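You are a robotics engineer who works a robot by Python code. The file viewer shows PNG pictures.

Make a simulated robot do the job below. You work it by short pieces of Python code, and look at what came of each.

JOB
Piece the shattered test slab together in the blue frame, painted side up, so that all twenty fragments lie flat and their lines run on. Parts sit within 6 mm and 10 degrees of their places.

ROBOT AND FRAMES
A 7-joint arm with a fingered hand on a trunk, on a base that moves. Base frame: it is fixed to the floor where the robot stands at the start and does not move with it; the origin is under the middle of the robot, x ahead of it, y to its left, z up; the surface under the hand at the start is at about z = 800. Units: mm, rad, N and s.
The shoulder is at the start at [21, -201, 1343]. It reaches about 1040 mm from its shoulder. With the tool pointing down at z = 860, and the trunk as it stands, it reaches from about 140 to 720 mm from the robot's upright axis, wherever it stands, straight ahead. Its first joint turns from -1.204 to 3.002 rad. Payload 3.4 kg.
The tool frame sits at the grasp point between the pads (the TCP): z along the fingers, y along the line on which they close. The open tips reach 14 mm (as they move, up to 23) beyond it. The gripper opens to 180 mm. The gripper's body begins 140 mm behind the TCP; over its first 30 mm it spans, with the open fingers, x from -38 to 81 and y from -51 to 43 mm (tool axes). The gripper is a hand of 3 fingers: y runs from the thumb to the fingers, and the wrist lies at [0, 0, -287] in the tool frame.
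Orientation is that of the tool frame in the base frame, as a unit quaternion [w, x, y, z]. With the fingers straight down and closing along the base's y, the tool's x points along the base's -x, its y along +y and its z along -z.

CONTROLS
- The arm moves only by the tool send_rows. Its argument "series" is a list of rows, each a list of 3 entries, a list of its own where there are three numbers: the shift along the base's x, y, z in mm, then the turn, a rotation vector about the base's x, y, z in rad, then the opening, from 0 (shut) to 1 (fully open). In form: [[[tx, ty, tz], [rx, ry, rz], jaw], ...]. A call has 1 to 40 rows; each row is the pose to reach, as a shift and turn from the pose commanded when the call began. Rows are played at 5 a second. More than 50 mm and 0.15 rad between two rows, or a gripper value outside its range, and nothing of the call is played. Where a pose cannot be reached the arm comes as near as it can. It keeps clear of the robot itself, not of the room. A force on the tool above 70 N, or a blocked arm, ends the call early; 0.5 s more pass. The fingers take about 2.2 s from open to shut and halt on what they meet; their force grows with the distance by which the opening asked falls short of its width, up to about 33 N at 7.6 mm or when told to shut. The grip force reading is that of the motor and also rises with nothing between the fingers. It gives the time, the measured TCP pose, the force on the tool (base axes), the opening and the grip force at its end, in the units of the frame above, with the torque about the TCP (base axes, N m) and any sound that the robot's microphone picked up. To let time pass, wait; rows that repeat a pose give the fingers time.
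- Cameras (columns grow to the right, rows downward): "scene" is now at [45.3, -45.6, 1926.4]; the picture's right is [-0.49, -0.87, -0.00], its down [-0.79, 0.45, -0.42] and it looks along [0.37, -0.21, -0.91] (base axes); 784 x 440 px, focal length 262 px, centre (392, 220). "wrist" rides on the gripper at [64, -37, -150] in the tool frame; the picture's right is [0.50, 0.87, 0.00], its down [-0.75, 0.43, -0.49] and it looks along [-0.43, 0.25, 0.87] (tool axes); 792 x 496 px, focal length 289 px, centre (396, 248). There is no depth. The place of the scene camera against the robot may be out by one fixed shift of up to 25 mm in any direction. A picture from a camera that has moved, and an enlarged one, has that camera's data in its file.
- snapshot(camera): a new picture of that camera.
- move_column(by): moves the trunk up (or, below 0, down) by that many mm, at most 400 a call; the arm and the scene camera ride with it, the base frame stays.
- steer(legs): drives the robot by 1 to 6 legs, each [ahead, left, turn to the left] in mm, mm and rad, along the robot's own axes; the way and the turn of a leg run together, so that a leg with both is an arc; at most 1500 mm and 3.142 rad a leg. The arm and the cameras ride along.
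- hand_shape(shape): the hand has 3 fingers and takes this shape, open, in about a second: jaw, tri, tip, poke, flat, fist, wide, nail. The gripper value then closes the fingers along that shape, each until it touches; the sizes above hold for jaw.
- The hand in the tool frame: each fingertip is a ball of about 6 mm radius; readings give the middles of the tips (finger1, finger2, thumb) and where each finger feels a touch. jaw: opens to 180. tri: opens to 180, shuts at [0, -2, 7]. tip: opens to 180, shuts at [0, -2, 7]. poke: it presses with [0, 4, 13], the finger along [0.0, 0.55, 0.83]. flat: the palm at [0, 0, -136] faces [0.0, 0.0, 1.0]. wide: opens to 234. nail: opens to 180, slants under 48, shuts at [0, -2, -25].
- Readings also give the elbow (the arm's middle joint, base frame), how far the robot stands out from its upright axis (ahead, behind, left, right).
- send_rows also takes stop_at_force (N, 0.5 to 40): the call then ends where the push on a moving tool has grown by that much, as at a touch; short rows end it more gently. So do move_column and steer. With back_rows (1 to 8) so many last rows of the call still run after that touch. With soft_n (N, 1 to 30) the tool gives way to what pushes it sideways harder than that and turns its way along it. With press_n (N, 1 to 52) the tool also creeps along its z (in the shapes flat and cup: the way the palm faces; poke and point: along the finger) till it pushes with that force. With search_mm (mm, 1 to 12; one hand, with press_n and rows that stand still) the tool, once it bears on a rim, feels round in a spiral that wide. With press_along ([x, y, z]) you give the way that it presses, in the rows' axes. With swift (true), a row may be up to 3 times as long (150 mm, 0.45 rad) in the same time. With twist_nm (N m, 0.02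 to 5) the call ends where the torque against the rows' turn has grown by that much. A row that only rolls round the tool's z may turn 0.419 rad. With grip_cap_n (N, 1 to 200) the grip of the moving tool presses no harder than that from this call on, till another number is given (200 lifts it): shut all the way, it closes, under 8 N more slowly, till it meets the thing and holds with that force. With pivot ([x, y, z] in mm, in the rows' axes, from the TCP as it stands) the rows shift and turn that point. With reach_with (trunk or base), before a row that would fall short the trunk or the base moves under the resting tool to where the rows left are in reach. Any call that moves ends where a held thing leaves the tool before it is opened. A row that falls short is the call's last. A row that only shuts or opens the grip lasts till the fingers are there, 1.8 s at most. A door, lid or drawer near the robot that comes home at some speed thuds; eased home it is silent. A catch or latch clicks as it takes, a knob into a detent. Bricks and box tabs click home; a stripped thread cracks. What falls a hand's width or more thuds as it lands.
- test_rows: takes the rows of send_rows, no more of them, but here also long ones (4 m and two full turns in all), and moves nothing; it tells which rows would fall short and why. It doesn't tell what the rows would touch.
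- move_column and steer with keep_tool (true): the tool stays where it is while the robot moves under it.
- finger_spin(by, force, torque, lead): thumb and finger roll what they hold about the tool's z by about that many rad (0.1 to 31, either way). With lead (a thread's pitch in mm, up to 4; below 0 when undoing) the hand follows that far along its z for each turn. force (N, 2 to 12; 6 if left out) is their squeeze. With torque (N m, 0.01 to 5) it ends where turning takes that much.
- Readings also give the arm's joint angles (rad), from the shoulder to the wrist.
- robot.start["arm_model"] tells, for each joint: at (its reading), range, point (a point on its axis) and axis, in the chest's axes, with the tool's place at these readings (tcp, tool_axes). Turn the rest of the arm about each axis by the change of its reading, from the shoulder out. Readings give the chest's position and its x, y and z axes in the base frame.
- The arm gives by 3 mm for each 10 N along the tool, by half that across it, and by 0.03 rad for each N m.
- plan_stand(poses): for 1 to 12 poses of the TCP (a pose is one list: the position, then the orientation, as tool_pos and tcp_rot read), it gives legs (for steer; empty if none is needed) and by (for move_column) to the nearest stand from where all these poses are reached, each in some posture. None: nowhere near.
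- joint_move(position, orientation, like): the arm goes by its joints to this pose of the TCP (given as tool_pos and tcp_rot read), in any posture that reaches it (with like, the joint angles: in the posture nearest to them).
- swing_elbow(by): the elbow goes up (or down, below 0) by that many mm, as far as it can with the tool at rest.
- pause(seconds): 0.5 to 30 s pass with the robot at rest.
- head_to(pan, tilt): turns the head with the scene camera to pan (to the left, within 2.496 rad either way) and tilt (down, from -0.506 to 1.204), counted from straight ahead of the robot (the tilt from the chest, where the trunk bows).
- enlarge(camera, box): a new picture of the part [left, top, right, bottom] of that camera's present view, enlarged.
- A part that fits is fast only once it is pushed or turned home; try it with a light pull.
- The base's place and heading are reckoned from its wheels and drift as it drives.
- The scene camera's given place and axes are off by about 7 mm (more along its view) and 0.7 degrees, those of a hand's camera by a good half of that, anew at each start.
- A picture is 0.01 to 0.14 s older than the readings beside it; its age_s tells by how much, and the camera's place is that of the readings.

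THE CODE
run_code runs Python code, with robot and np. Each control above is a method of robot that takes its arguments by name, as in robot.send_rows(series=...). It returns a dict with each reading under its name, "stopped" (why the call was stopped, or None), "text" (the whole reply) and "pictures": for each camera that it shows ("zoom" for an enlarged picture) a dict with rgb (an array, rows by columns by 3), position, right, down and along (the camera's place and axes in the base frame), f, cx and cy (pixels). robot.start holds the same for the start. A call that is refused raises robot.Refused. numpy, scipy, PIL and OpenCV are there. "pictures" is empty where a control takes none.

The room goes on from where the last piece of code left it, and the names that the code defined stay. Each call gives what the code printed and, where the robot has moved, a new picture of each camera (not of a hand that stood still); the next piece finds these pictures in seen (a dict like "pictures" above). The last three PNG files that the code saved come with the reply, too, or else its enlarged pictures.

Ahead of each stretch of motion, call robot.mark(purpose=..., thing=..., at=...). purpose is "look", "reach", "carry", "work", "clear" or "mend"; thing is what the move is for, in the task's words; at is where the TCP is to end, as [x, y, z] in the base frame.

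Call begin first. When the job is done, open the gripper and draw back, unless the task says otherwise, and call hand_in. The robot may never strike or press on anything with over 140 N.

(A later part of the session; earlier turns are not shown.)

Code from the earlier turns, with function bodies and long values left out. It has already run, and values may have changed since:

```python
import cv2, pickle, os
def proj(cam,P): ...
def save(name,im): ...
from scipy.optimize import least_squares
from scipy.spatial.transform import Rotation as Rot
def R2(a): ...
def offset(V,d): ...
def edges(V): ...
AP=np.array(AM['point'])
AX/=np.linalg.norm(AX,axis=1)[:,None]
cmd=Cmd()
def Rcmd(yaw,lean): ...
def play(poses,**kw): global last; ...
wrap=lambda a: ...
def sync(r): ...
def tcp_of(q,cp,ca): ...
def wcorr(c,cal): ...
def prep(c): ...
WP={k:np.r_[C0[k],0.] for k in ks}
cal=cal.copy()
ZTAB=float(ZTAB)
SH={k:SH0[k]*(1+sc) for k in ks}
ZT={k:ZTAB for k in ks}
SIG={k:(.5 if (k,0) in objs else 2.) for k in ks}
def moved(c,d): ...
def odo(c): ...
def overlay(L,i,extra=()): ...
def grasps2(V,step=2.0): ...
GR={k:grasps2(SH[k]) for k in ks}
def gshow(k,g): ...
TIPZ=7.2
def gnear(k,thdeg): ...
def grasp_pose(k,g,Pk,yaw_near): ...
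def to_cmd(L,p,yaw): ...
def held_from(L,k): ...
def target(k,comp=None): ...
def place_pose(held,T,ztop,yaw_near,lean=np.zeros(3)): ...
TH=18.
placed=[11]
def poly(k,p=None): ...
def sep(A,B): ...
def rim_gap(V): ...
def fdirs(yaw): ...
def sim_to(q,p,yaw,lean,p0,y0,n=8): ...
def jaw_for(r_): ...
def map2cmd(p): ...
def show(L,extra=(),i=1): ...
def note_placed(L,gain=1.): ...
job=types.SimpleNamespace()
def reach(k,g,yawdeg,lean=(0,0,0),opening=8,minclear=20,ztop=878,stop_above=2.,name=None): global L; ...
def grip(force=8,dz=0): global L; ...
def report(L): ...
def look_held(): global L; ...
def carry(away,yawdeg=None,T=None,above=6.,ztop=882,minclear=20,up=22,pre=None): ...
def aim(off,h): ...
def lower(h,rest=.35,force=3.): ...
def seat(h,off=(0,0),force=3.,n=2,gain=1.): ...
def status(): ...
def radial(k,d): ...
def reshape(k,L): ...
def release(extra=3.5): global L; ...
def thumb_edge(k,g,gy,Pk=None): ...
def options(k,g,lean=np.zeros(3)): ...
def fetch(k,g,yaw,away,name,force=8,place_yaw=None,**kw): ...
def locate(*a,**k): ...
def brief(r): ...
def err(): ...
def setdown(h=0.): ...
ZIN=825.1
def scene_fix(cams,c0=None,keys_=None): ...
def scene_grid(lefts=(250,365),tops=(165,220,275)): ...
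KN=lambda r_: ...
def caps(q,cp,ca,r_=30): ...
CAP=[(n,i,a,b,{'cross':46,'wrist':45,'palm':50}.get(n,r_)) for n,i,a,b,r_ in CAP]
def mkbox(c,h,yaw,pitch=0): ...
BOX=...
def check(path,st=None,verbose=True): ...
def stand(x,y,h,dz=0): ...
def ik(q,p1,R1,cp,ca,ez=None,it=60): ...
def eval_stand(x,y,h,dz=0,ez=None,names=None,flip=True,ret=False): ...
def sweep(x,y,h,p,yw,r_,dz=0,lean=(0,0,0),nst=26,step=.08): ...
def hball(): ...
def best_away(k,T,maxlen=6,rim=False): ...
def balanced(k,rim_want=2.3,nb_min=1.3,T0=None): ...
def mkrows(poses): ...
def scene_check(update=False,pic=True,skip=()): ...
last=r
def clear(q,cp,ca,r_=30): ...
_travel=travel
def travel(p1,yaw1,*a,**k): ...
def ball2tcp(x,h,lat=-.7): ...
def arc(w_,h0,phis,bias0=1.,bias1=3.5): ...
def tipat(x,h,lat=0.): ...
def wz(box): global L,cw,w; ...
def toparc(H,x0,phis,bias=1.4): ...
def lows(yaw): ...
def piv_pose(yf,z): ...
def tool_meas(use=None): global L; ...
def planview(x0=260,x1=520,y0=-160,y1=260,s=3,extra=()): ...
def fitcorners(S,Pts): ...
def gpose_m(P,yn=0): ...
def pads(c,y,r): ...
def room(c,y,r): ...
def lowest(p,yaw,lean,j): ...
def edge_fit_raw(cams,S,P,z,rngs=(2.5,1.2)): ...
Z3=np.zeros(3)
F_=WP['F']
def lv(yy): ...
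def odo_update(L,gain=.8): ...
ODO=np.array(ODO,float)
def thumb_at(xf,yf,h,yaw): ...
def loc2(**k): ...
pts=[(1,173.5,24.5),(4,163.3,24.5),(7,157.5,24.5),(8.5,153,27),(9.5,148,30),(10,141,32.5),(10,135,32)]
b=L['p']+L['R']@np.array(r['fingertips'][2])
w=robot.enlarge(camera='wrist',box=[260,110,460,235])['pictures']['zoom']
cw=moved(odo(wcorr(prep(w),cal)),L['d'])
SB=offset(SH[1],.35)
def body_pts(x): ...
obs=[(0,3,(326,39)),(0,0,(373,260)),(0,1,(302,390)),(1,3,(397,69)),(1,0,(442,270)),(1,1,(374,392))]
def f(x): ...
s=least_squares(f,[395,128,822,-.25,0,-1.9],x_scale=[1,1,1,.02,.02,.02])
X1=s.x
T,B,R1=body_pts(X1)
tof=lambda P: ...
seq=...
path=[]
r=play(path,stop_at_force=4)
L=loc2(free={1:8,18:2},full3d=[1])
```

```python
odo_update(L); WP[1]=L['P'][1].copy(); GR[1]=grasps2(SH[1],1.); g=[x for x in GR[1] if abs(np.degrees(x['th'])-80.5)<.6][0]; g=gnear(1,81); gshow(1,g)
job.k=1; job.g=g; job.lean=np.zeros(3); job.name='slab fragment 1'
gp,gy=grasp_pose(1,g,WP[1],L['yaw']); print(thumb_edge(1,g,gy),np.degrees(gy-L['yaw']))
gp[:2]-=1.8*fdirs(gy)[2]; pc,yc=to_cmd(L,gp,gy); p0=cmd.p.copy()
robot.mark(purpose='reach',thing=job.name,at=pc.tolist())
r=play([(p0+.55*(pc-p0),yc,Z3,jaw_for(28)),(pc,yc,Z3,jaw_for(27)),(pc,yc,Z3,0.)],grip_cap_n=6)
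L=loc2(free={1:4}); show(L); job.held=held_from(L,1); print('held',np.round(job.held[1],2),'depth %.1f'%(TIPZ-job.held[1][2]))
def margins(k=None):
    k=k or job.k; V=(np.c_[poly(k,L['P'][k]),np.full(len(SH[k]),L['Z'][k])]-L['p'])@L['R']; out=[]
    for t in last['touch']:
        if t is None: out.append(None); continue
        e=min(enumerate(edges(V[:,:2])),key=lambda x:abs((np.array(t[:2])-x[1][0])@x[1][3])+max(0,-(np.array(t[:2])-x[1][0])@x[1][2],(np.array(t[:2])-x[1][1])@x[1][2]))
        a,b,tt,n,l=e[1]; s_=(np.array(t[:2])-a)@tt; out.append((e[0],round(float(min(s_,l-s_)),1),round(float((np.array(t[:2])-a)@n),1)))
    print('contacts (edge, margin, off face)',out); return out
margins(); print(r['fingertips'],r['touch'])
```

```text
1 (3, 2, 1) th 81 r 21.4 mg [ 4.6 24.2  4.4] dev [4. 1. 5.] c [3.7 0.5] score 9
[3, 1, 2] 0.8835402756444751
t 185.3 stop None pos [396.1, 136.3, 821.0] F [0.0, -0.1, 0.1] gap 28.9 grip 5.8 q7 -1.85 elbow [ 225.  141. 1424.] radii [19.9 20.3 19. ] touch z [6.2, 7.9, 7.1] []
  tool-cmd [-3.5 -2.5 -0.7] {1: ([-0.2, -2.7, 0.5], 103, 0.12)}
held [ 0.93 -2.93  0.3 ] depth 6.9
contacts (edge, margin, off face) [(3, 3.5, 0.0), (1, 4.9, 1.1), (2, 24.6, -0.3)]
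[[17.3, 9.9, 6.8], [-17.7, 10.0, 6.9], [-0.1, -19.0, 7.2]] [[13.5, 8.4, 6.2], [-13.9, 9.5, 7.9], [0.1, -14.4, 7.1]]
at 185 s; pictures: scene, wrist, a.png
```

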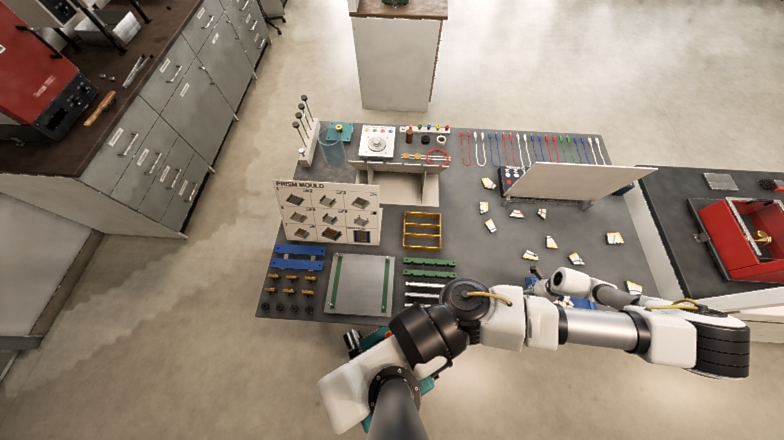

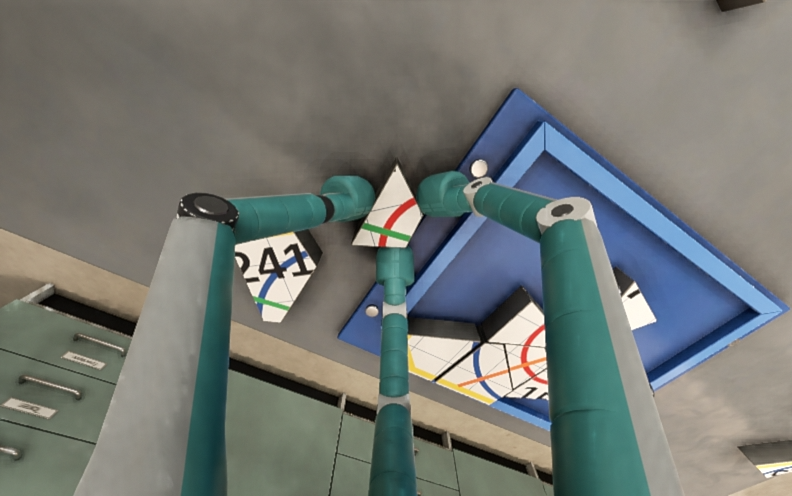

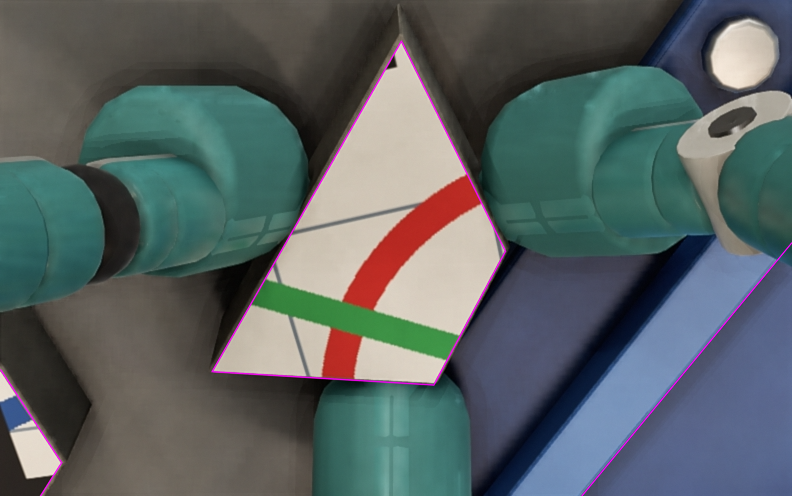

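```python
WP[1]=L['P'][1].copy(); job.T=balanced(1,T0=target(1)); job.away=np.array([5.5,5.])
def held_path(path,verbose=True):
    """clearance of the held piece to the seated ones and the rim along a commanded path"""
    k,x,dy=job.held; out=[]
    for p,yaw,lean,j in path:
        pm_=L['p']+np.r_[R2(ODO[2])@(p-cmd.p)[:2],p[2]-cmd.p[2]]; yw=L['yaw']+yaw-cmd.yaw; X=pm_+Rcmd(yw,lean).apply(x); V=poly(k,np.r_[X[:2],yw+dy])
        out.append((round(X[2]-TH-(ZIN-TH),1),round(float(min(sep(V,poly(j_)) for j_ in placed)),1)))
    if verbose: print('(bottom over floor, gap)',[(float(a),b) for a,b in out])
    return out
pp,py=place_pose(job.held,job.T+np.r_[job.away,0],ZIN+15,cmd.yaw+wrap(job.T[2]-WP[1][2])); pc,yc=to_cmd(L,pp,py)
VIA=(pc[0]+28,pc[1]+42); path=_travel(pc,yc,0.,None,ztop=pc[2]+2,up=21,vmax=28,wmax=.11); cmd.jaw=0.
held_path(path); m,ok=check(path); assert ok and m>20
robot.mark(purpose='carry',thing='slab fragment 1 into the blue frame',at=(pc-np.r_[job.away,4]).tolist()); r=play(path)
if r['stopped']: print(r['text']); sync(r)
else: look_held(); margins(); print(hball())
```

```text
balanced [0.72 0.19 0.03] {11: 1.89, 13: 1.84, 7: 1.5} rim []
(bottom over floor, gap) [(1.2, 63.9), (15.9, 63.9), (16.4, 63.6), (16.7, 63.1), (17.0, 51.9), (17.0, 36.9), (16.9, 22.1), (16.6, 9.4), (16.2, 8.8), (15.6, 6.8), (15.0, 5.0)]
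check 11 rows {'table': (51, 'm150')} q7 -1.87..-1.60 ikerr 0.2 | every row is in reach
t 188.0 stop None pos [419.1, 4.2, 840.8] F [-1.4, -0.4, -0.1] gap 29.0 grip 5.8 q7 -1.58 elbow [ 211.  135. 1402.] radii [19.9 20.3 19. ] touch z [6.7, 7.0, 7.6] []
  off target [6.18 6.39] 0.24 deg above seat 15.4 gaps(paint) {11: 10.94, 13: 6.14, 7: 6.56} rim [] ball over neighbours 2.6
contacts (edge, margin, off face) [(3, 3.4, 0.8), (1, 5.6, 1.3), (2, 25.2, -0.5)]
[np.float64(12.57352852695658), np.float64(12.73896437289136), -9]
at 188 s; pictures: scene, wrist, a.png
```

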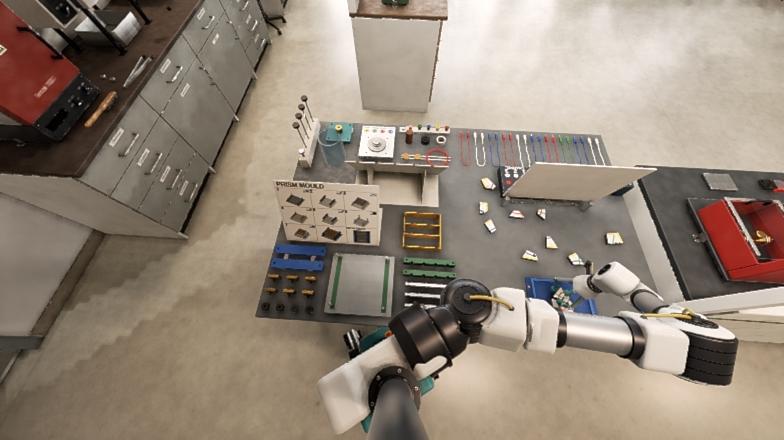

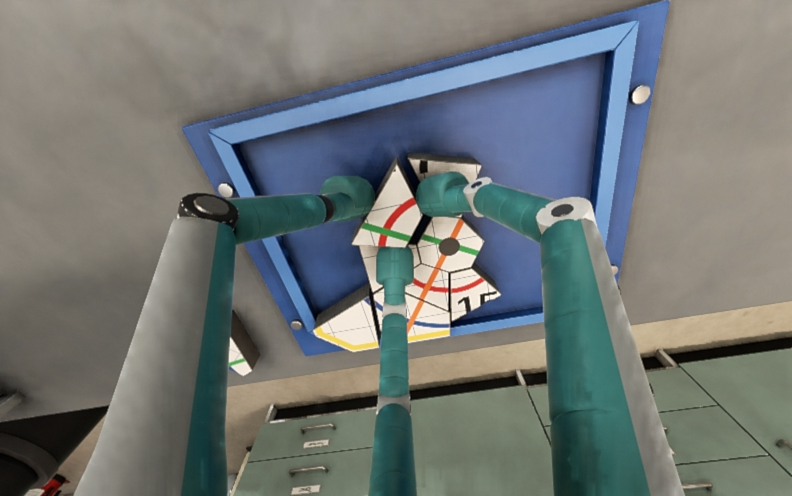

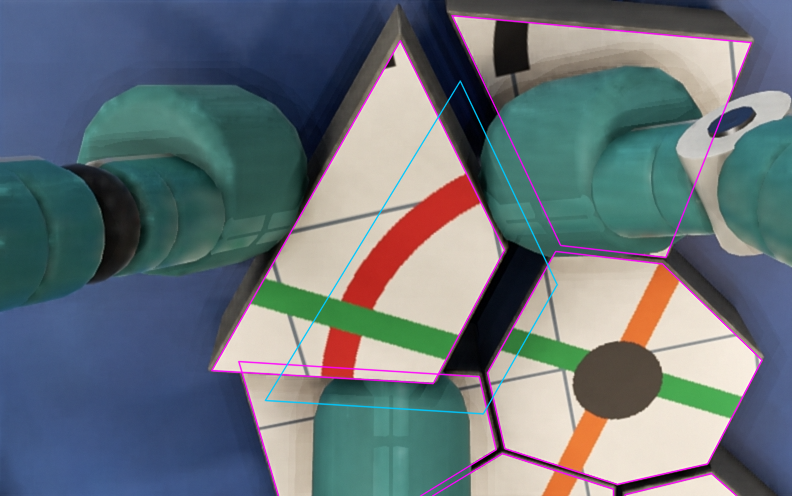

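```python
h=max(hball())
seat(h+.5,off=job.away*.12,n=3)
if not last['stopped']:
    if err()[0]>.9: seat(h+.3)
    if err()[0]<1 and err()[1]<1.2 and not last['stopped']: release(); status()
```

```text
shift [-5.49 -5.82 -2.13]
t 189.0 stop None pos [413.0, 1.1, 838.3] F [0.2, -1.0, -0.3] gap 29.0 grip 5.9 q7 -1.60 elbow [ 208.  139. 1400.] radii [19.9 20.3 19. ] touch z [6.6, 7.4, 6.9] []
  off target [0.22 1.09] 0.03 deg above seat 12.5 gaps(paint) {11: 3.19, 13: 2.73, 7: 2.19} rim [] ball over neighbours -0.1
shift [-0.21 -1.09  0.55]
t 189.7 stop None pos [412.1, -0.5, 838.9] F [-0.3, 0.0, -1.2] gap 29.0 grip 6.0 q7 -1.60 elbow [ 208.  139. 1400.] radii [19.9 20.3 19. ] touch z [6.9, 7.2, 7.2] []
  off target [-0.33 -0.06] -0.00 deg above seat 12.4 gaps(paint) {11: 1.97, 13: 1.77, 7: 1.92} rim [] ball over neighbours -0.1
t 190.9 stop None pos [412.0, -0.6, 839.1] F [0.1, 0.2, -1.1] gap 40.9 grip 0.1 q7 -1.60 elbow [ 208.  139. 1400.] radii [26.9 26.  26.7] touch z [] []
  on release moved [ 3.02  1.4  -1.21] tilt [-0.2 -0.1]
  off target [2.68 1.34] -1.22 deg above seat -0.5 gaps(paint) {11: 4.69, 13: 2.04, 7: 4.4} rim [] ball over neighbours 0.2
{11: ([0.2, -0.2], -0.0), 13: ([-0.7, -0.7], -0.2), 7: ([-0.4, -0.5], 0.7), 19: ([-0.2, -1.4], 1.4), 17: ([0.5, -0.8], 0.4), 6: ([-0.6, 0.6], 0.4), 14: ([-0.1, -1.8], 0.8), 1: ([3.1, 1.3], -1.2)}
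at 191 s; pictures: scene, wrist, a.png
```

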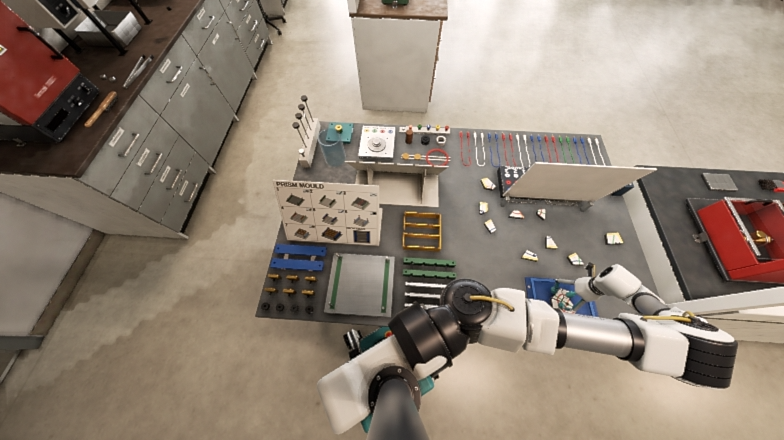

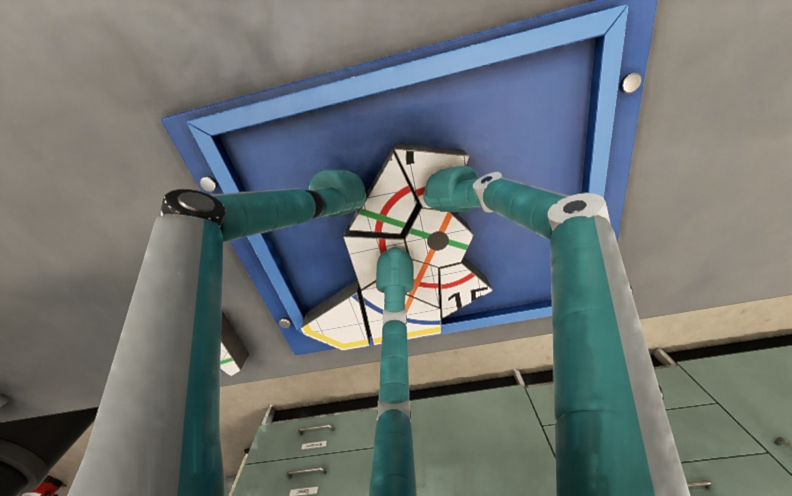

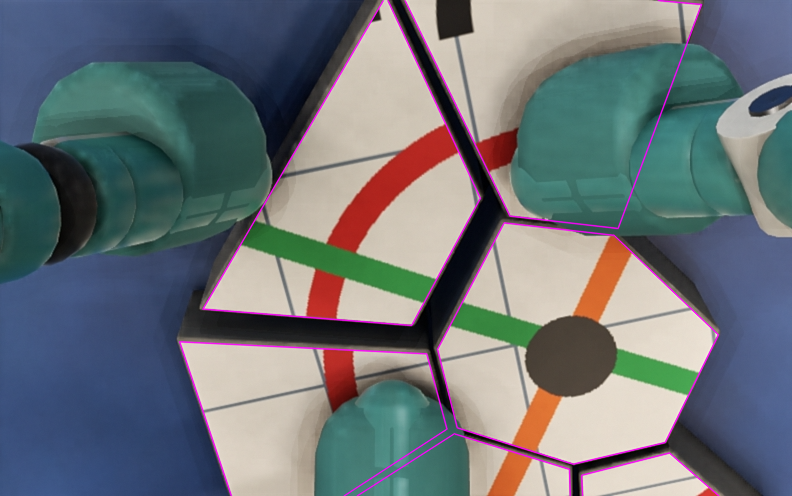

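```python
odo_update(L)
print(CAP); print({k:(np.round(v[0]),np.round(v[1])) for k,v in BOX.items()})
save('a.png',planview(540,1000,-140,340,2.4))
q0=np.array(last['joint angles']); cp,ca=np.array(last['chest position']),np.array(last['chest axes']); print(q0,cp)
for yy in (12,130,230,285,335,385):
    row=[]
    for xx in (700,720,740,760,780,800,860,900,920):
        q=q0.copy(); p0=cmd.p.copy(); p1=map2cmd(np.array([xx,yy,822.]))
        for f in np.linspace(.2,1,5): q,er,el=ik(q,p0+f*(p1-p0),Rcmd(cmd.yaw+f*(np.radians(90)-cmd.yaw),Z3).as_matrix(),cp,ca)
        cl=clear(q,cp,ca,30); b=min((v[0],k,v[1]) for k,v in cl.items() if k!='table'); row.append('%d %s/%s e%.0f'%(b[0],b[1][:3],b[2][:4],er))
    print(yy,row)
```

```text
[('upper', 2, array([  16.3, -195.2,    1.4]), array([ 273.7425465 , -491.12292696, -135.33135214]), 45), ('elbow', 3, array([ 279.14398514, -444.66388723, -132.63927208]), array([ 280.65601486, -456.13611277, -104.96072792]), 65), ('fore1', 3, array([ 322.75610297, -446.45483994, -119.49486639]), array([ 374.2, -383. ,  -96. ]), 52), ('fore2', 4, array([ 374.2, -383. ,  -96. ]), array([ 520.3423821 , -202.73680066,  -29.25552807]), 38), ('cross', 4, array([ 520.3423821 , -202.73680066,  -29.25552807]), array([ 469. , -160.8,  -30.1]), 46), ('wrist', 5, array([ 469. , -160.8,  -30.1]), array([ 469.5, -161.2,  -85.1]), 45), ('palm', 6, array([ 469.523, -161.26 ,  -87.223]), array([ 470.1665, -161.78  , -152.2165]), 50), ('cam', 6, array([ 429.9213, -184.584 , -127.431 ]), array([ 398.1707, -203.7872, -152.5933]), 24), ('f30', 6, array([ 431.44060683, -139.48389711, -177.77981432]), array([ 401.7714677 , -122.5069282 , -243.21339212]), 12), ('f150', 6, array([ 509.38289317, -139.47610289, -177.00818568]), array([ 540.3355323 , -122.4930718 , -241.84160788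]), 12), ('f270', 6, array([ 470.4185, -206.98  , -176.854 ]), array([ 471.0655, -242.5   , -241.5675]), 12)]
{'post': (array([ 424., -485., 1000.]), array([  31.,   33., 1000.])), 'panel': (array([ 826.,    3., 1018.]), array([  4., 210., 149.])), 'legL': (array([829., 188., 838.]), array([12.,  9., 40.])), 'stand': (array([885., 730., 980.]), array([100., 235., 180.])), 'crate': (array([655., 580., 840.]), array([ 92., 100.,  40.])), 'tbox': (array([950.,  60., 822.]), array([ 82., 137.,  24.])), 'table': (array([700., 300., 752.]), array([470., 740.,  50.]))}
[ 1.264  2.339 -2.379  1.384 -0.951  0.651 -1.6  ] [ 102.5  659.1 1343.2]
12 ['62 pan/f270 e0', '42 pan/f270 e0', '25 pan/f270 e6', '11 pan/f270 e15', '-3 pan/f270 e25', '-11 pan/cam e35', '-29 pan/palm e69', '-45 pan/palm e93', '-50 pan/palm e106']
130 ['58 pan/f270 e0', '38 pan/f270 e0', '18 pan/f270 e0', '-2 pan/f270 e0', '-20 pan/cam e0', '-40 pan/cros e0', '-46 pan/cros e30', '-46 pan/cros e55', '-46 pan/cros e68']
230 ['53 leg/f270 e0', '36 pan/cam e0', '16 pan/cam e0', '-4 pan/cam e0', '-24 pan/cam e0', '-39 pan/cros e0', '-35 pan/fore e0', '-38 pan/fore e27', '-38 pan/fore e40']
285 ['47 pan/cros e0', '30 pan/cros e0', '13 pan/cros e0', '-6 pan/cam e0', '-24 pan/cam e0', '-36 pan/cros e0', '-21 pan/fore e0', '5 pan/fore e0', '12 pan/fore e13']
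335 ['58 pan/cros e0', '44 pan/cros e0', '31 pan/cros e0', '20 pan/cros e0', '13 pan/cros e0', '10 pan/cros e0', '22 pan/fore e0', '38 pan/fore e0', '52 pan/cros e3']
385 ['31 cra/f150 e0', '31 cra/f150 e0', '32 cra/f150 e0', '33 cra/f150 e0', '34 cra/f150 e0', '37 cra/f150 e0', '39 sta/f150 e0', '41 sta/f150 e0', '42 sta/f150 e0']
at 191 s; pictures: a.png
```

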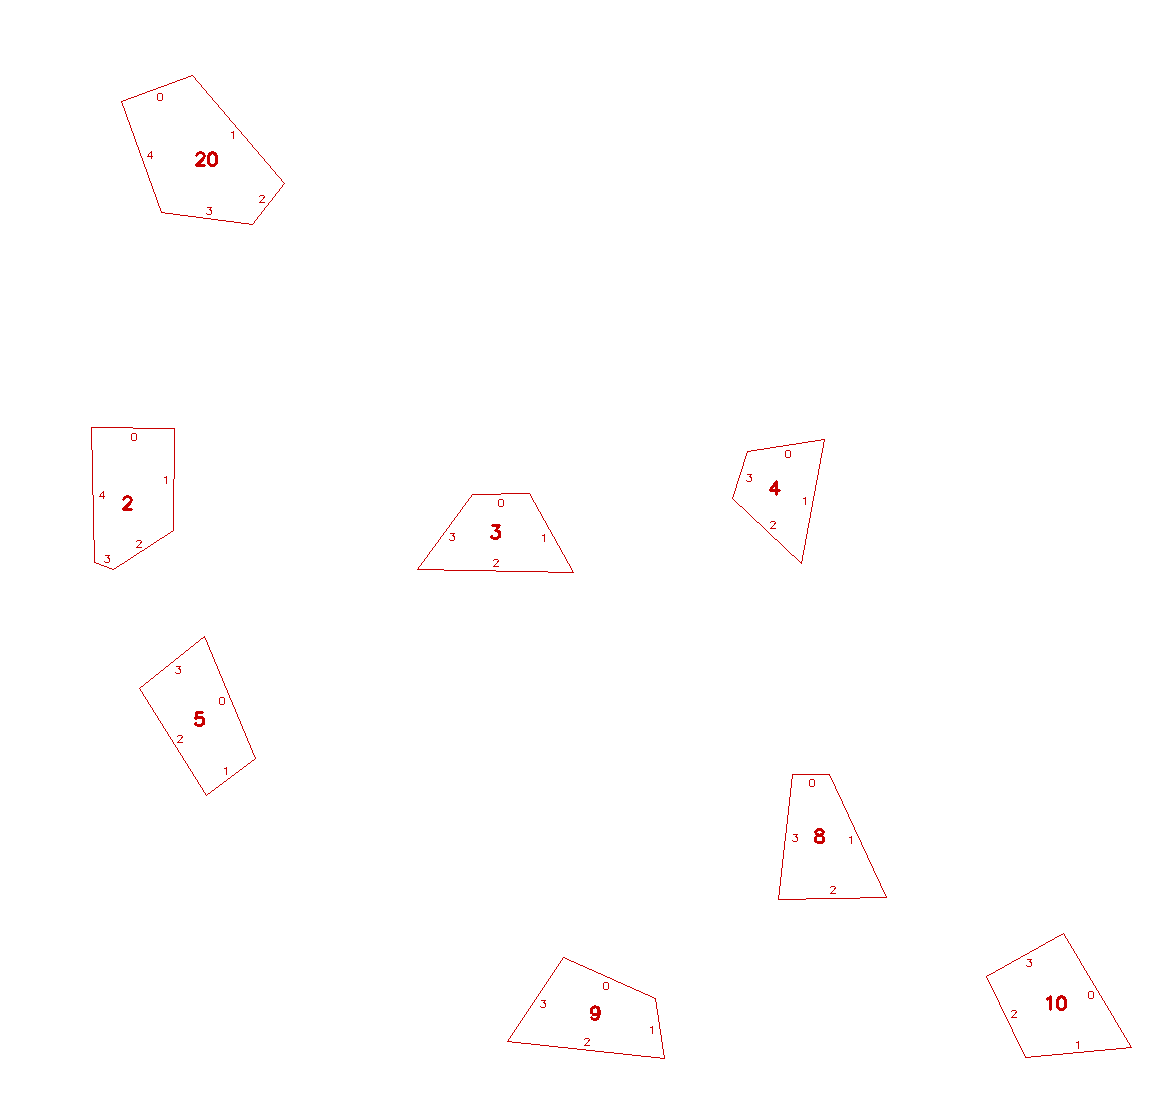

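```python
def gsc2(g): return np.abs(g['dev']).max()*.6+2.*np.maximum(0,8-g['mgs']).sum()+.3*np.linalg.norm(g['c'])+.5*abs(g['dev'].mean())
def glist(k,n=4):
    GR[k]=grasps2(SH[k],1.); seen_={}
    for g in sorted(GR[k],key=gsc2):
        key=tuple(sorted(g['es']))
        if key not in seen_: seen_[key]=g
    print('--',k,'edge normals now',[int(np.degrees(np.arctan2(e[3][1],e[3][0]))) for e in edges(poly(k))],'len',[int(e[4]) for e in edges(SH[k])])
    for g in list(seen_.values())[:n]: gshow(k,g)
for k in (4,3,2,20,9,18,12,5,8,10,15,16): glist(k,3)
```

```text
-- 4 edge normals now [9, -100, 135, 71] len [32, 52, 39, 20]
4 (0, 2, 1) th 14 r 22.2 mg [ 7.1  8.7 25.5] dev [ 5. -2. -5.] c [2.  2.2] score 7
4 (-1, 2, 1) th 30 r 23.2 mg [ 0.  15.9 17. ] dev [15. 14. 11.] c [2.7 2.7] score 26
4 (3, 2, 1) th 52 r 25.6 mg [3.  7.8 9.9] dev [-20.  36.  33.] c [-2.2  1.5] score 44
-- 3 edge normals now [0, -60, 178, 53] len [23, 37, 65, 38]
3 (3, 2, 1) th 57 r 23.7 mg [ 6.5 31.8  7.7] dev [ 4. -2. -2.] c [ 4.2 -0.9] score 5
3 (-1, 2, 1) th 44 r 24.5 mg [ 0.  26.8 14.9] dev [ -7. -15. -15.] c [ 4.  -1.2] score 26
3 (3, 2, -2) th 71 r 24.6 mg [13.9 24.8  0. ] dev [18. 12. 11.] c [ 4.4 -0.4] score 30
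-- 2 edge normals now [0, -90, -147, 159, 91] len [34, 42, 30, 8, 56]
2 (0, 4, 1) th 0 r 27.2 mg [17.3 18.4  5.2] dev [  1.  29. -29.] c [ 5.  -0.9] score 31
2 (4, 2, 1) th 66 r 27.9 mg [17.   8.8 10.3] dev [-25. -27.  37.] c [-4.4 -2.7] score 41
2 (4, -3, -2) th 89 r 29.6 mg [20.8  0.   0. ] dev [-2. -7.  7.] c [ 4.9 -7.4] score 23
-- 20 edge normals now [20, -49, -127, 172, 110] len [31, 59, 21, 38, 49]
20 (4, 3, 1) th 81 r 30.5 mg [19.   9.1 23.9] dev [-29.  28.  10.] c [-5.2  1.1] score 32
20 (4, 2, 1) th 111 r 33.1 mg [9.8 8.1 9.7] dev [ 1. -1. 40.] c [-4.7 -6.5] score 48
20 (4, -4, 1) th 94 r 31.2 mg [17.2  0.  22.4] dev [-16.  20.  23.] c [-9.2 -4.6] score 36
-- 9 edge normals now [-24, -81, 173, 56] len [42, 25, 65, 42]
9 (3, 2, 0) th 74 r 24.9 mg [18.7 26.7 15.8] dev [ 18.  20. -22.] c [2.9 5. ] score 26
9 (0, 2, 1) th 15 r 28.4 mg [ 6.5 20.4  6.8] dev [ 39. -39. -23.] c [-0.7 -8.1] score 45
9 (-1, 2, 1) th 25 r 29.5 mg [ 0.  20.6  7.8] dev [ 30. -29. -13.] c [ 4.  -4.4] score 40
-- 18 edge normals now [-33, -89, -153, 130, 43] len [31, 54, 11, 67, 37]
18 (4, 3, 1) th 29 r 29.5 mg [ 8.2 32.7 11.2] dev [-14.  18.  -1.] c [7.7 2.9] score 22
18 (3, 1, 0) th 113 r 31.5 mg [16.6 18.1  8. ] dev [-18. -37.  26.] c [ 4.2 -2.8] score 42
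18 (-1, 3, 1) th 15 r 30.3 mg [ 0.  22.1 16.7] dev [-15.   4. -15.] c [11.   2.5] score 28
-- 12 edge normals now [11, -78, -170, 84] len [53, 49, 67, 48]
12 (3, 2, 0) th 100 r 36.1 mg [21.4  9.9  8.3] dev [ 15.  31. -32.] c [1.  0.6] score 34
12 (0, 2, 1) th 35 r 35.4 mg [ 7.6 13.9 18.5] dev [ 23. -34.  -7.] c [-0.8 -1.1] score 37
12 (3, 2, -2) th 82 r 37.2 mg [ 7.4 17.8  0. ] dev [ -3.  13. -15.] c [ 7.5 -2.5] score 24
-- 5 edge normals now [-67, -142, 121, 39] len [55, 25, 52, 34]
5 (3, 2, 0) th 28 r 24.4 mg [15.7 23.  19.1] dev [-11.  26. -25.] c [6.2 3.7] score 30
5 (2, 1, 0) th 88 r 25.9 mg [13.8 11.3 20.2] dev [-34. -10.  35.] c [-7.4 -3.8] score 39
5 (2, -3, 0) th 75 r 26.4 mg [ 9.9  0.  26. ] dev [-47. -21.  22.] c [-11.4  -1.2] score 62
-- 8 edge normals now [0, -65, -178, 83] len [15, 56, 45, 52]
8 (3, 2, 1) th 69 r 23.6 mg [25.5 21.7 22.9] dev [-14.   8.  14.] c [-4.3 -0. ] score 17
8 (0, 3, 1) th 7 r 31.6 mg [7.6 2.8 7. ] dev [  7.  44. -48.] c [4.8 0.4] score 53
8 (-1, -4, 1) th 22 r 31.6 mg [ 0.   0.  16.3] dev [-22.  33. -33.] c [3.8 7. ] score 51
-- 10 edge normals now [-58, -174, 115, 28] len [55, 44, 37, 36]
10 (-4, 1, 0) th 66 r 29.6 mg [ 0.   7.8 14.9] dev [-2.  1.  5.] c [1.7 7.2] score 15
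10 (2, 1, 0) th 89 r 29.4 mg [ 7.3 16.9  6.7] dev [-26.  24.  28.] c [-0.8  0.8] score 31
10 (3, -3, 0) th 42 r 29.5 mg [ 7.8  0.  22.1] dev [ 13.  -7. -19.] c [-0.5  3.8] score 28
-- 15 edge normals now [-19, -112, -167, 91] len [59, 31, 43, 58]
15 (3, 2, 0) th 87 r 28.6 mg [29.   7.9 18.9] dev [ -4.  14. -14.] c [-1.  -0.4] score 15
15 (3, -3, 0) th 107 r 30.4 mg [13.9  0.  29.4] dev [16. 16.  6.] c [-3.8 -0.8] score 27
15 (0, 3, 1) th 0 r 32.3 mg [19.2  5.9  0.6] dev [19. 29. -8.] c [-3.2  0.7] score 40
-- 16 edge normals now [-49, -108, 171, 48] len [14, 42, 36, 61]
16 (3, 2, 1) th 32 r 21.1 mg [28.4 16.7 21. ] dev [-16. -20.  21.] c [-6.3  2. ] score 25
16 (3, 1, 0) th 86 r 23.6 mg [25.   7.6  5.8] dev [ 38. -45.  15.] c [ 8.6 -7.9] score 51
16 (3, 1, -1) th 93 r 22.9 mg [25.1 14.   0. ] dev [ 45. -38.  20.] c [12.3 -7.2] score 59
at 191 s; pictures: none, as the robot has not moved
```

```python
yw=np.radians(-30); c4=np.array([729.,15.])
pc=map2cmd(np.r_[c4-[35,0],840.])
path=travel(pc,yw,1.,Z3,ztop=868,up=12,wmax=.148)
path2=[(map2cmd(np.r_[c4-[12,0],839.]),yw,Z3,1.),(map2cmd(np.r_[c4,837.]),yw,Z3,1.),(map2cmd(np.r_[c4,821.8]),yw,Z3,1.)]
print([round(lowest(*x)) for x in path]); check(path); m,ok=check(path+path2)
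print(robot.test_rows(series=mkrows(path+path2))['text'])
```

```text
[830, 838, 841, 844, 846, 848, 850, 852, 853, 854, 855, 855, 855, 855, 854, 853, 851, 849, 847, 844, 841, 838, 835, 832, 828, 825]
check 26 rows {'panel': (39, 'm150'), 'tbox': (71, 'm150'), 'table': (62, 'm150')} q7 -5.52..-2.69 ikerr 0.2 | every row is in reach
check 29 rows {'panel': (4, 'm150'), 'tbox': (33, 'm150'), 'table': (44, 'm30')} q7 -5.52..-2.69 ikerr 0.2 | every row is in reach
every row is in reach
fingertips at the last pose, as now bent (base frame): [[716.0, 42.0, 814.0], [756.0, 18.0, 814.0], [717.0, -4.0, 813.0]]
at 191 s; pictures: scene, wrist
```

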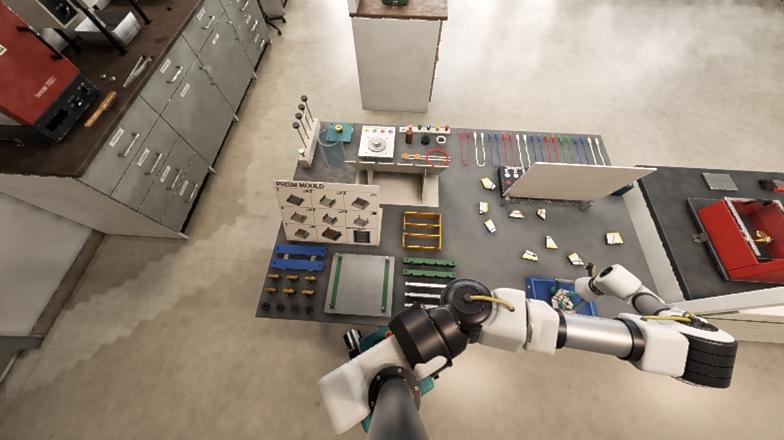

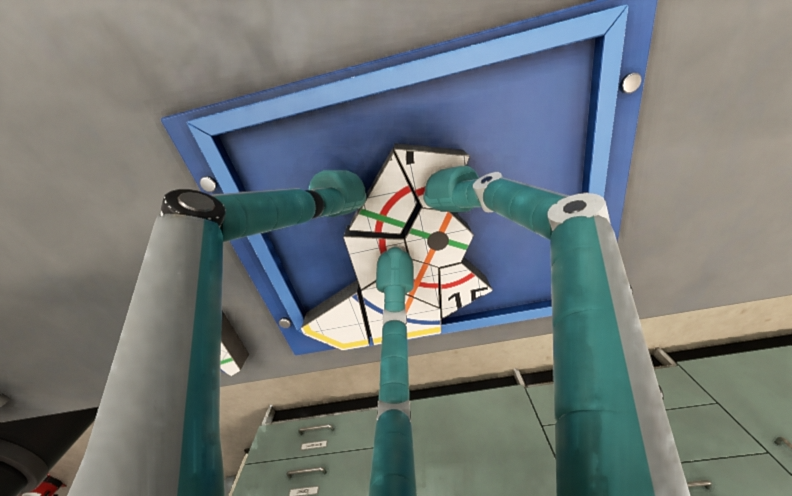

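```python
am=robot.start['arm_model']; print({k:(v if k!='joints' else len(v)) for k,v in am.items()} if isinstance(am,dict) else type(am))
import types
names=set()
for k_,v_ in list(globals().items()):
    if isinstance(v_,types.FunctionType) and v_.__globals__ is globals():
        def allnames(co):
            s_=set(co.co_names)
            for c_ in co.co_consts:
                if isinstance(c_,types.CodeType): s_|=allnames(c_)
            return s_
        for n_ in allnames(v_.__code__):
            if n_ in globals() and not callable(globals()[n_]) and not isinstance(globals()[n_],types.ModuleType): names.add((n_,k_))
from collections import defaultdict
dd=defaultdict(list)
for n_,k_ in names: dd[n_].append(k_)
print({n_:v_[:4] for n_,v_ in dd.items() if len(n_)<=3})
```

```text
{'at': [1.076, 0.79081, -0.98908, 1.82108, -1.86768, 1.85092, 2.45655], 'range': [[-1.15192, 2.96706], [-0.40143, 2.56563], [-2.56563, 2.56563], [0.03491, 2.51327], [-2.86234, 2.86234], [-2.00713, 2.00713], [-3.00197, 3.00197]], 'point': [[16.3, -120.3, 1.1], [16.3, -195.2, 1.4], [87.8, -277.4, -36.6], [279.9, -450.4, -118.8], [374.2, -383.0, -96.0], [469.0, -160.8, -30.1], [469.5, -161.2, -85.1]], 'axis': [[0.0, -1.0, 0.0043], [-0.4724, -0.0038, -0.8814], [0.6198, -0.7124, -0.3291], [0.0504, -0.3824, 0.9226], [0.6052, 0.7465, 0.2764], [-0.7744, 0.6325, -0.0127], [0.0099, -0.008, -0.9999]], 'slides': [False, False, False, False, False, False, False], 'tcp': [471.8, -163.1, -317.2], 'tool_axes': [[-1.0, -0.0001, -0.0099], [-0.0001, 1.0, -0.008], [0.0099, -0.008, -0.9999]]}
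{'RC0': ['tool_from_cam', 'ba'], 'F_': ['piv_pose', 'tool_meas', 'thumb_at', 'tof'], 'cmd': ['play', 'held_path', 'options', 'to_cmd'], 'job': ['held_path', 'aim', 'report', 'reach'], 'TA': ['tcp_of', 'caps', 'jac'], 'piv': ['lows', 'tool_meas', 'lv'], 'AP': ['fk', 'frames', 'jac'], 'T': ['aim', 'err', 'report', 'reshape'], 'WP': ['poly', 'frame_poly', 'note_placed', 'grip'], 'L': ['wz', 'err', 'reach', 'setdown'], 'r_': ['grasp_pose', 'hball', 'held_path', '_g'], 'RD': ['Rtool', 'sync', 'yaw_of'], 'ZT0': ['wz', 'ball2tcp', 'tipat'], 'p': ['mkrows', 'play', '_travel', 'options'], 'u_': ['wz', 'ball2tcp', 'tipat'], 'Rc': ['z_on_gen'], 'SH': ['reshape', 'scene_fix', 'wp', 'attach'], 'ZT': ['scene_fix', 'held_from', 'release', 'adopt'], 'TH': ['held_path', 'carry'], 'x': ['fit2d', 'edge_fit_raw', '_loc', 'scene_fix'], 'k': ['hball', 'err', 'report', 'reach'], 'pm': ['piv_pose'], 'LAY': ['adopt', 'target'], 'ks': ['scene_fix', 'options', 'unpack', 'adopt'], 'SIG': ['_loc', 'release'], 'FSH': ['frame_poly', 'scene_check', 'target', '_loc'], 'ODO': ['to_cmd', 'clear', 'carry', 'map2cmd'], 'RT': ['piv_pose'], 'ZIN': ['scene_check', 'release', 'hball', 'held_path'], 'gm': ['gpose_m'], 'x2v': ['cW', 'cS', 'scene_fix'], 'q0': ['frames', 'fk'], 'RF': ['tipat', 'wz', 'ball2tcp'], 'QL': ['ik', 'sweep'], 'RP': ['contact'], 'VIA': ['_travel'], 'RB': ['thumb_at'], 'g': ['grip', 'report', 'reach'], 'Pm_': ['tipat', 'wz', 'ball2tcp'], 'hx': ['adopt'], 'AX': ['frames', 'jac', 'fk'], 'T5': ['tool_meas'], 'cal': ['_loc', 'adopt', 'wz', 'tool_from_cam'], 'C0': ['draw'], 'hy': ['adopt'], 'GR': ['gnear', 'glist'], 'PC0': ['tool_from_cam', 'ba'], 'BOX': ['_clear'], 'LOG': ['play'], 'gap': ['adopt'], 'AM': ['fk'], 'kw': ['tw2'], 'dS': ['scene_check'], 'VM': ['room'], 'OFF': ['map2cmd'], 'zw': ['tw2'],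 'w': ['wz'], 'cw': ['wz'], 'SB': ['body_pts'], 'tex': ['draw'], 'CAP': ['caps']}
at 191 s; pictures: none, as the robot has not moved
```

```python
Q_REF=np.array(am['at']); q0=Q_REF.copy()
def frames(q,cp,ca):
    R=np.eye(3); t=np.zeros(3); C=np.array(ca).T; F=[]
    for i in range(7):
        Ri=Rot.from_rotvec(AX[i]*(q[i]-Q_REF[i])).as_matrix(); t=R@(AP[i]-Ri@AP[i])+t; R=R@Ri; F.append((C@R,C@t+cp))
    return F
print(tcp_of(np.array(last['joint angles']),np.array(last['chest position']),np.array(last['chest axes']))[0],last['tool_pos'])
check(path); m,ok=check(path+path2)
c_,h_,R_=BOX['panel']; 
for yy in (-100,15,130):
    print(yy,[np.round(c_+R_@np.array([-4,(yy-3),zz]),0).tolist() for zz in (-149,-120,0,149)])
```

```text
[4.07050856e+02 3.43499409e-01 8.41074235e+02] [412.0, -0.6, 839.1]
check 26 rows {'panel': (39, 'm150'), 'tbox': (71, 'm150'), 'table': (63, 'm30')} q7 -1.61..1.26 ikerr 0.3 | every row is in reach
check 29 rows {'panel': (4, 'm150'), 'tbox': (33, 'm150'), 'table': (44, 'm270')} q7 -1.61..1.26 ikerr 0.3 | every row is in reach
-100 [[846.0, -99.0, 870.0], [842.0, -100.0, 899.0], [826.0, -100.0, 1017.0], [806.0, -101.0, 1165.0]]
15 [[842.0, 16.0, 870.0], [838.0, 15.0, 899.0], [822.0, 15.0, 1017.0], [802.0, 14.0, 1165.0]]
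130 [[838.0, 130.0, 870.0], [834.0, 130.0, 899.0], [818.0, 130.0, 1017.0], [798.0, 129.0, 1165.0]]
at 191 s; pictures: scene, wrist
```

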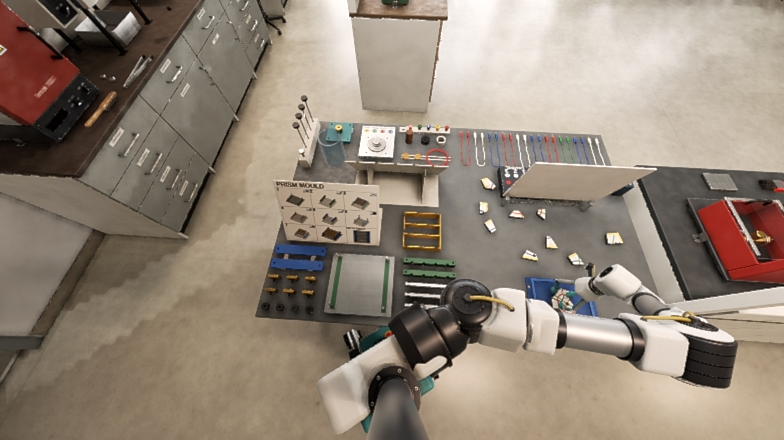

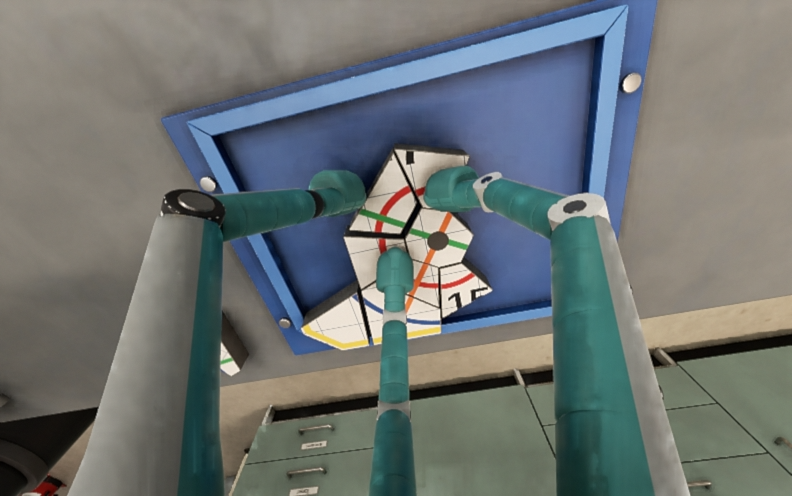

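```python
robot.mark(purpose='reach',thing='slab fragment 4',at=map2cmd(np.r_[c4,821.8]).tolist())
r=play(path); print(r['fingertips'],r['joint angles'],r['chest position'])
L=loc2(free={4:3,3:2,8:2}); print(list(L['P']),L['d'],L['p'])
im=overlay(L,0); c0=L['cams'][0]
for a_,b_ in (([-4,-210,-149],[-4,210,-149]),([-4,-210,-149],[-4,-210,0]),([-4,210,-149],[-4,210,0])):
    uv=proj(c0,np.array([c_+R_@np.array(a_),c_+R_@np.array(b_)]))[0]; cv2.line(im,tuple(np.int32(uv[0])),tuple(np.int32(uv[1])),(255,0,0),1)
save('a.png',cv2.resize(im,None,fx=1.6,fy=1.6))
```

```text
t 196.5 stop None pos [697.2, 18.6, 839.1] F [-0.1, 0.5, -0.4] gap 180.0 grip 0.1 q7 1.26 elbow [ 452.  199. 1336.] radii [97.  97.7 96.7] touch z [] []
[[84.1, 48.3, 7.2], [-84.6, 48.8, 6.9], [0.8, -96.7, 6.3]] [0.55, 1.651, -1.957, 0.78, -0.204, 0.874, 1.257] [105.7, 658.3, 1341.7]
  tool-cmd [-2.5 -4.9  0.7] {4: ([1.0, -0.2, 0.2], 102, 0.1), 3: ([0.8, 0.5, 0.1], 130, 0.1), 8: ([-0.0, -0.6, -0.0], 158, 0.07)}
[2, 3, 4, 5, 8, 10] [-2.02653674e+00 -1.01230415e+00  6.23519481e-01 -5.01932137e-03
 -7.38807990e-04  3.99679327e-03] [694.03747164  13.63951327 839.230905  ]
at 197 s; pictures: scene, wrist, a.png
```

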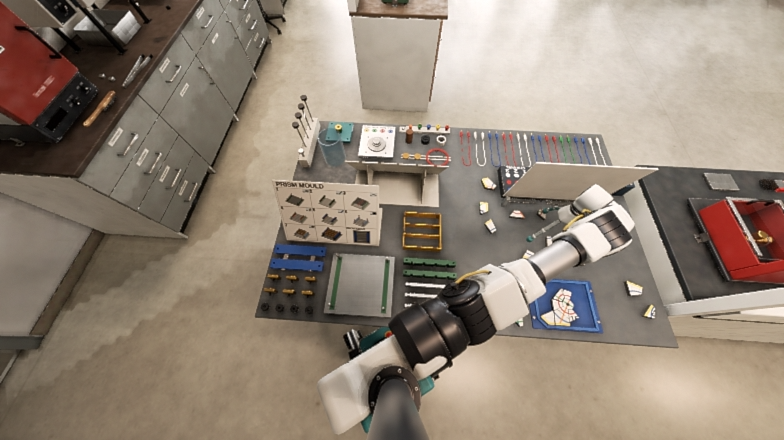

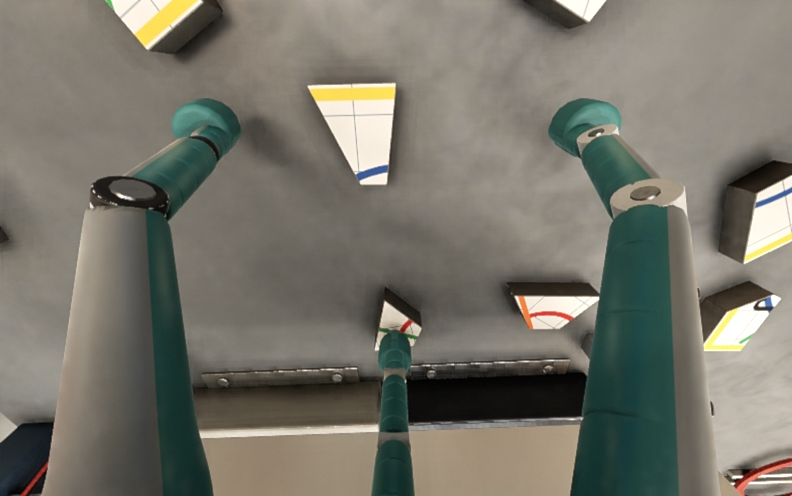

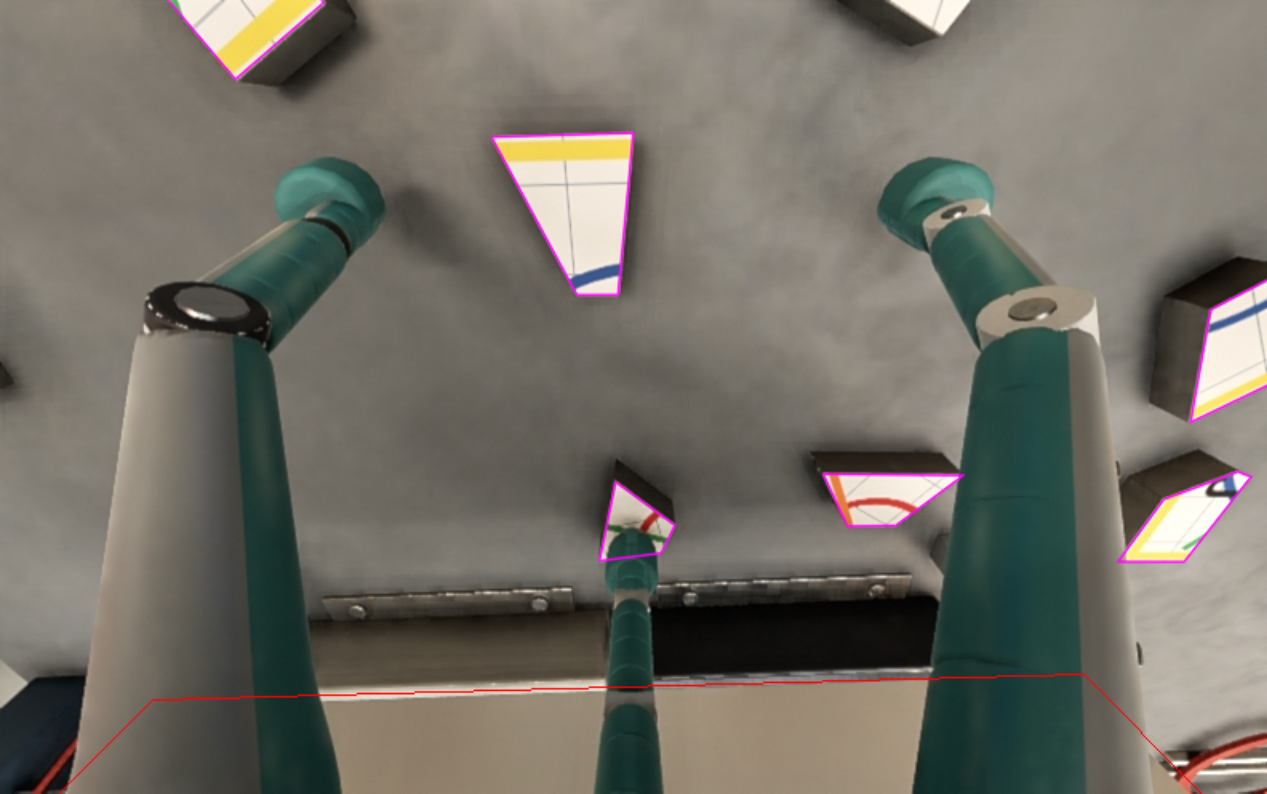

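```python
for k_ in (4,3): WP[k_]=L['P'][k_].copy()
V=poly(4); print(np.round(V,1),WP[4]); E0=edges(V)[0]
yy=WP[4][1]+1.; xb=(E0[3]@E0[0]+9.5-E0[3][1]*yy)/E0[3][0]; print('ball x',xb)
cc=np.array([xb-97.6,yy]); yw=np.radians(-30)
P_=lambda c,z,y=yw:to_cmd(L,np.r_[c,z],y)
path=[(P_(cc-[18,0],836.5)[0],P_(cc,0)[1],Z3,1.),(P_(cc-[2,0],835)[0],P_(cc,0)[1],Z3,1.),(*P_(cc,831),Z3,1.),(*P_(cc,822.3),Z3,1.)]
path+=[(*P_(cc,822.3),Z3,jaw_for(r_)) for r_ in (63,)]
check(path)
r=play(path,stop_at_force=3)
if r['stopped']: print(r['text']); sync(r)
WP[4]=WP[4]+[-30,0,0]
L=loc2(free={4:12},first=(9,5,2.5,1.2)); print(list(L['P']),L['d'],L['p']); show(L,i=0)
```

```text
[[812.7  28.2]
 [818.   -3.7]
 [766.1   6. ]
 [793.5  34.4]] [7.96402319e+02 1.40963069e+01 2.35991171e-03]
ball x 824.5165614504889
check 5 rows {'panel': (7, 'm150'), 'tbox': (35, 'm150'), 'table': (46, 'm30')} q7 1.24..1.27 ikerr 0.2 | every row is in reach
t 201.2 stop None pos [727.1, 20.2, 822.2] F [0.0, -0.2, -1.1] gap 116.7 grip 0.1 q7 1.24 elbow [ 472.  216. 1290.] radii [63.  63.5 63.7] touch z [] []
  tool-cmd [-4.8 -5.2  1.9] {4: ([-3.3, 0.0, -3.7], 115, 0.09)}
[2, 3, 4, 8] [-2.08693653e+00 -2.51789468e+00  1.47763488e+00 -3.70360067e-03
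  1.47297255e-04  1.07382984e-03] [724.62238035  15.00642121 823.45293583]
at 201 s; pictures: scene, wrist, a.png
```

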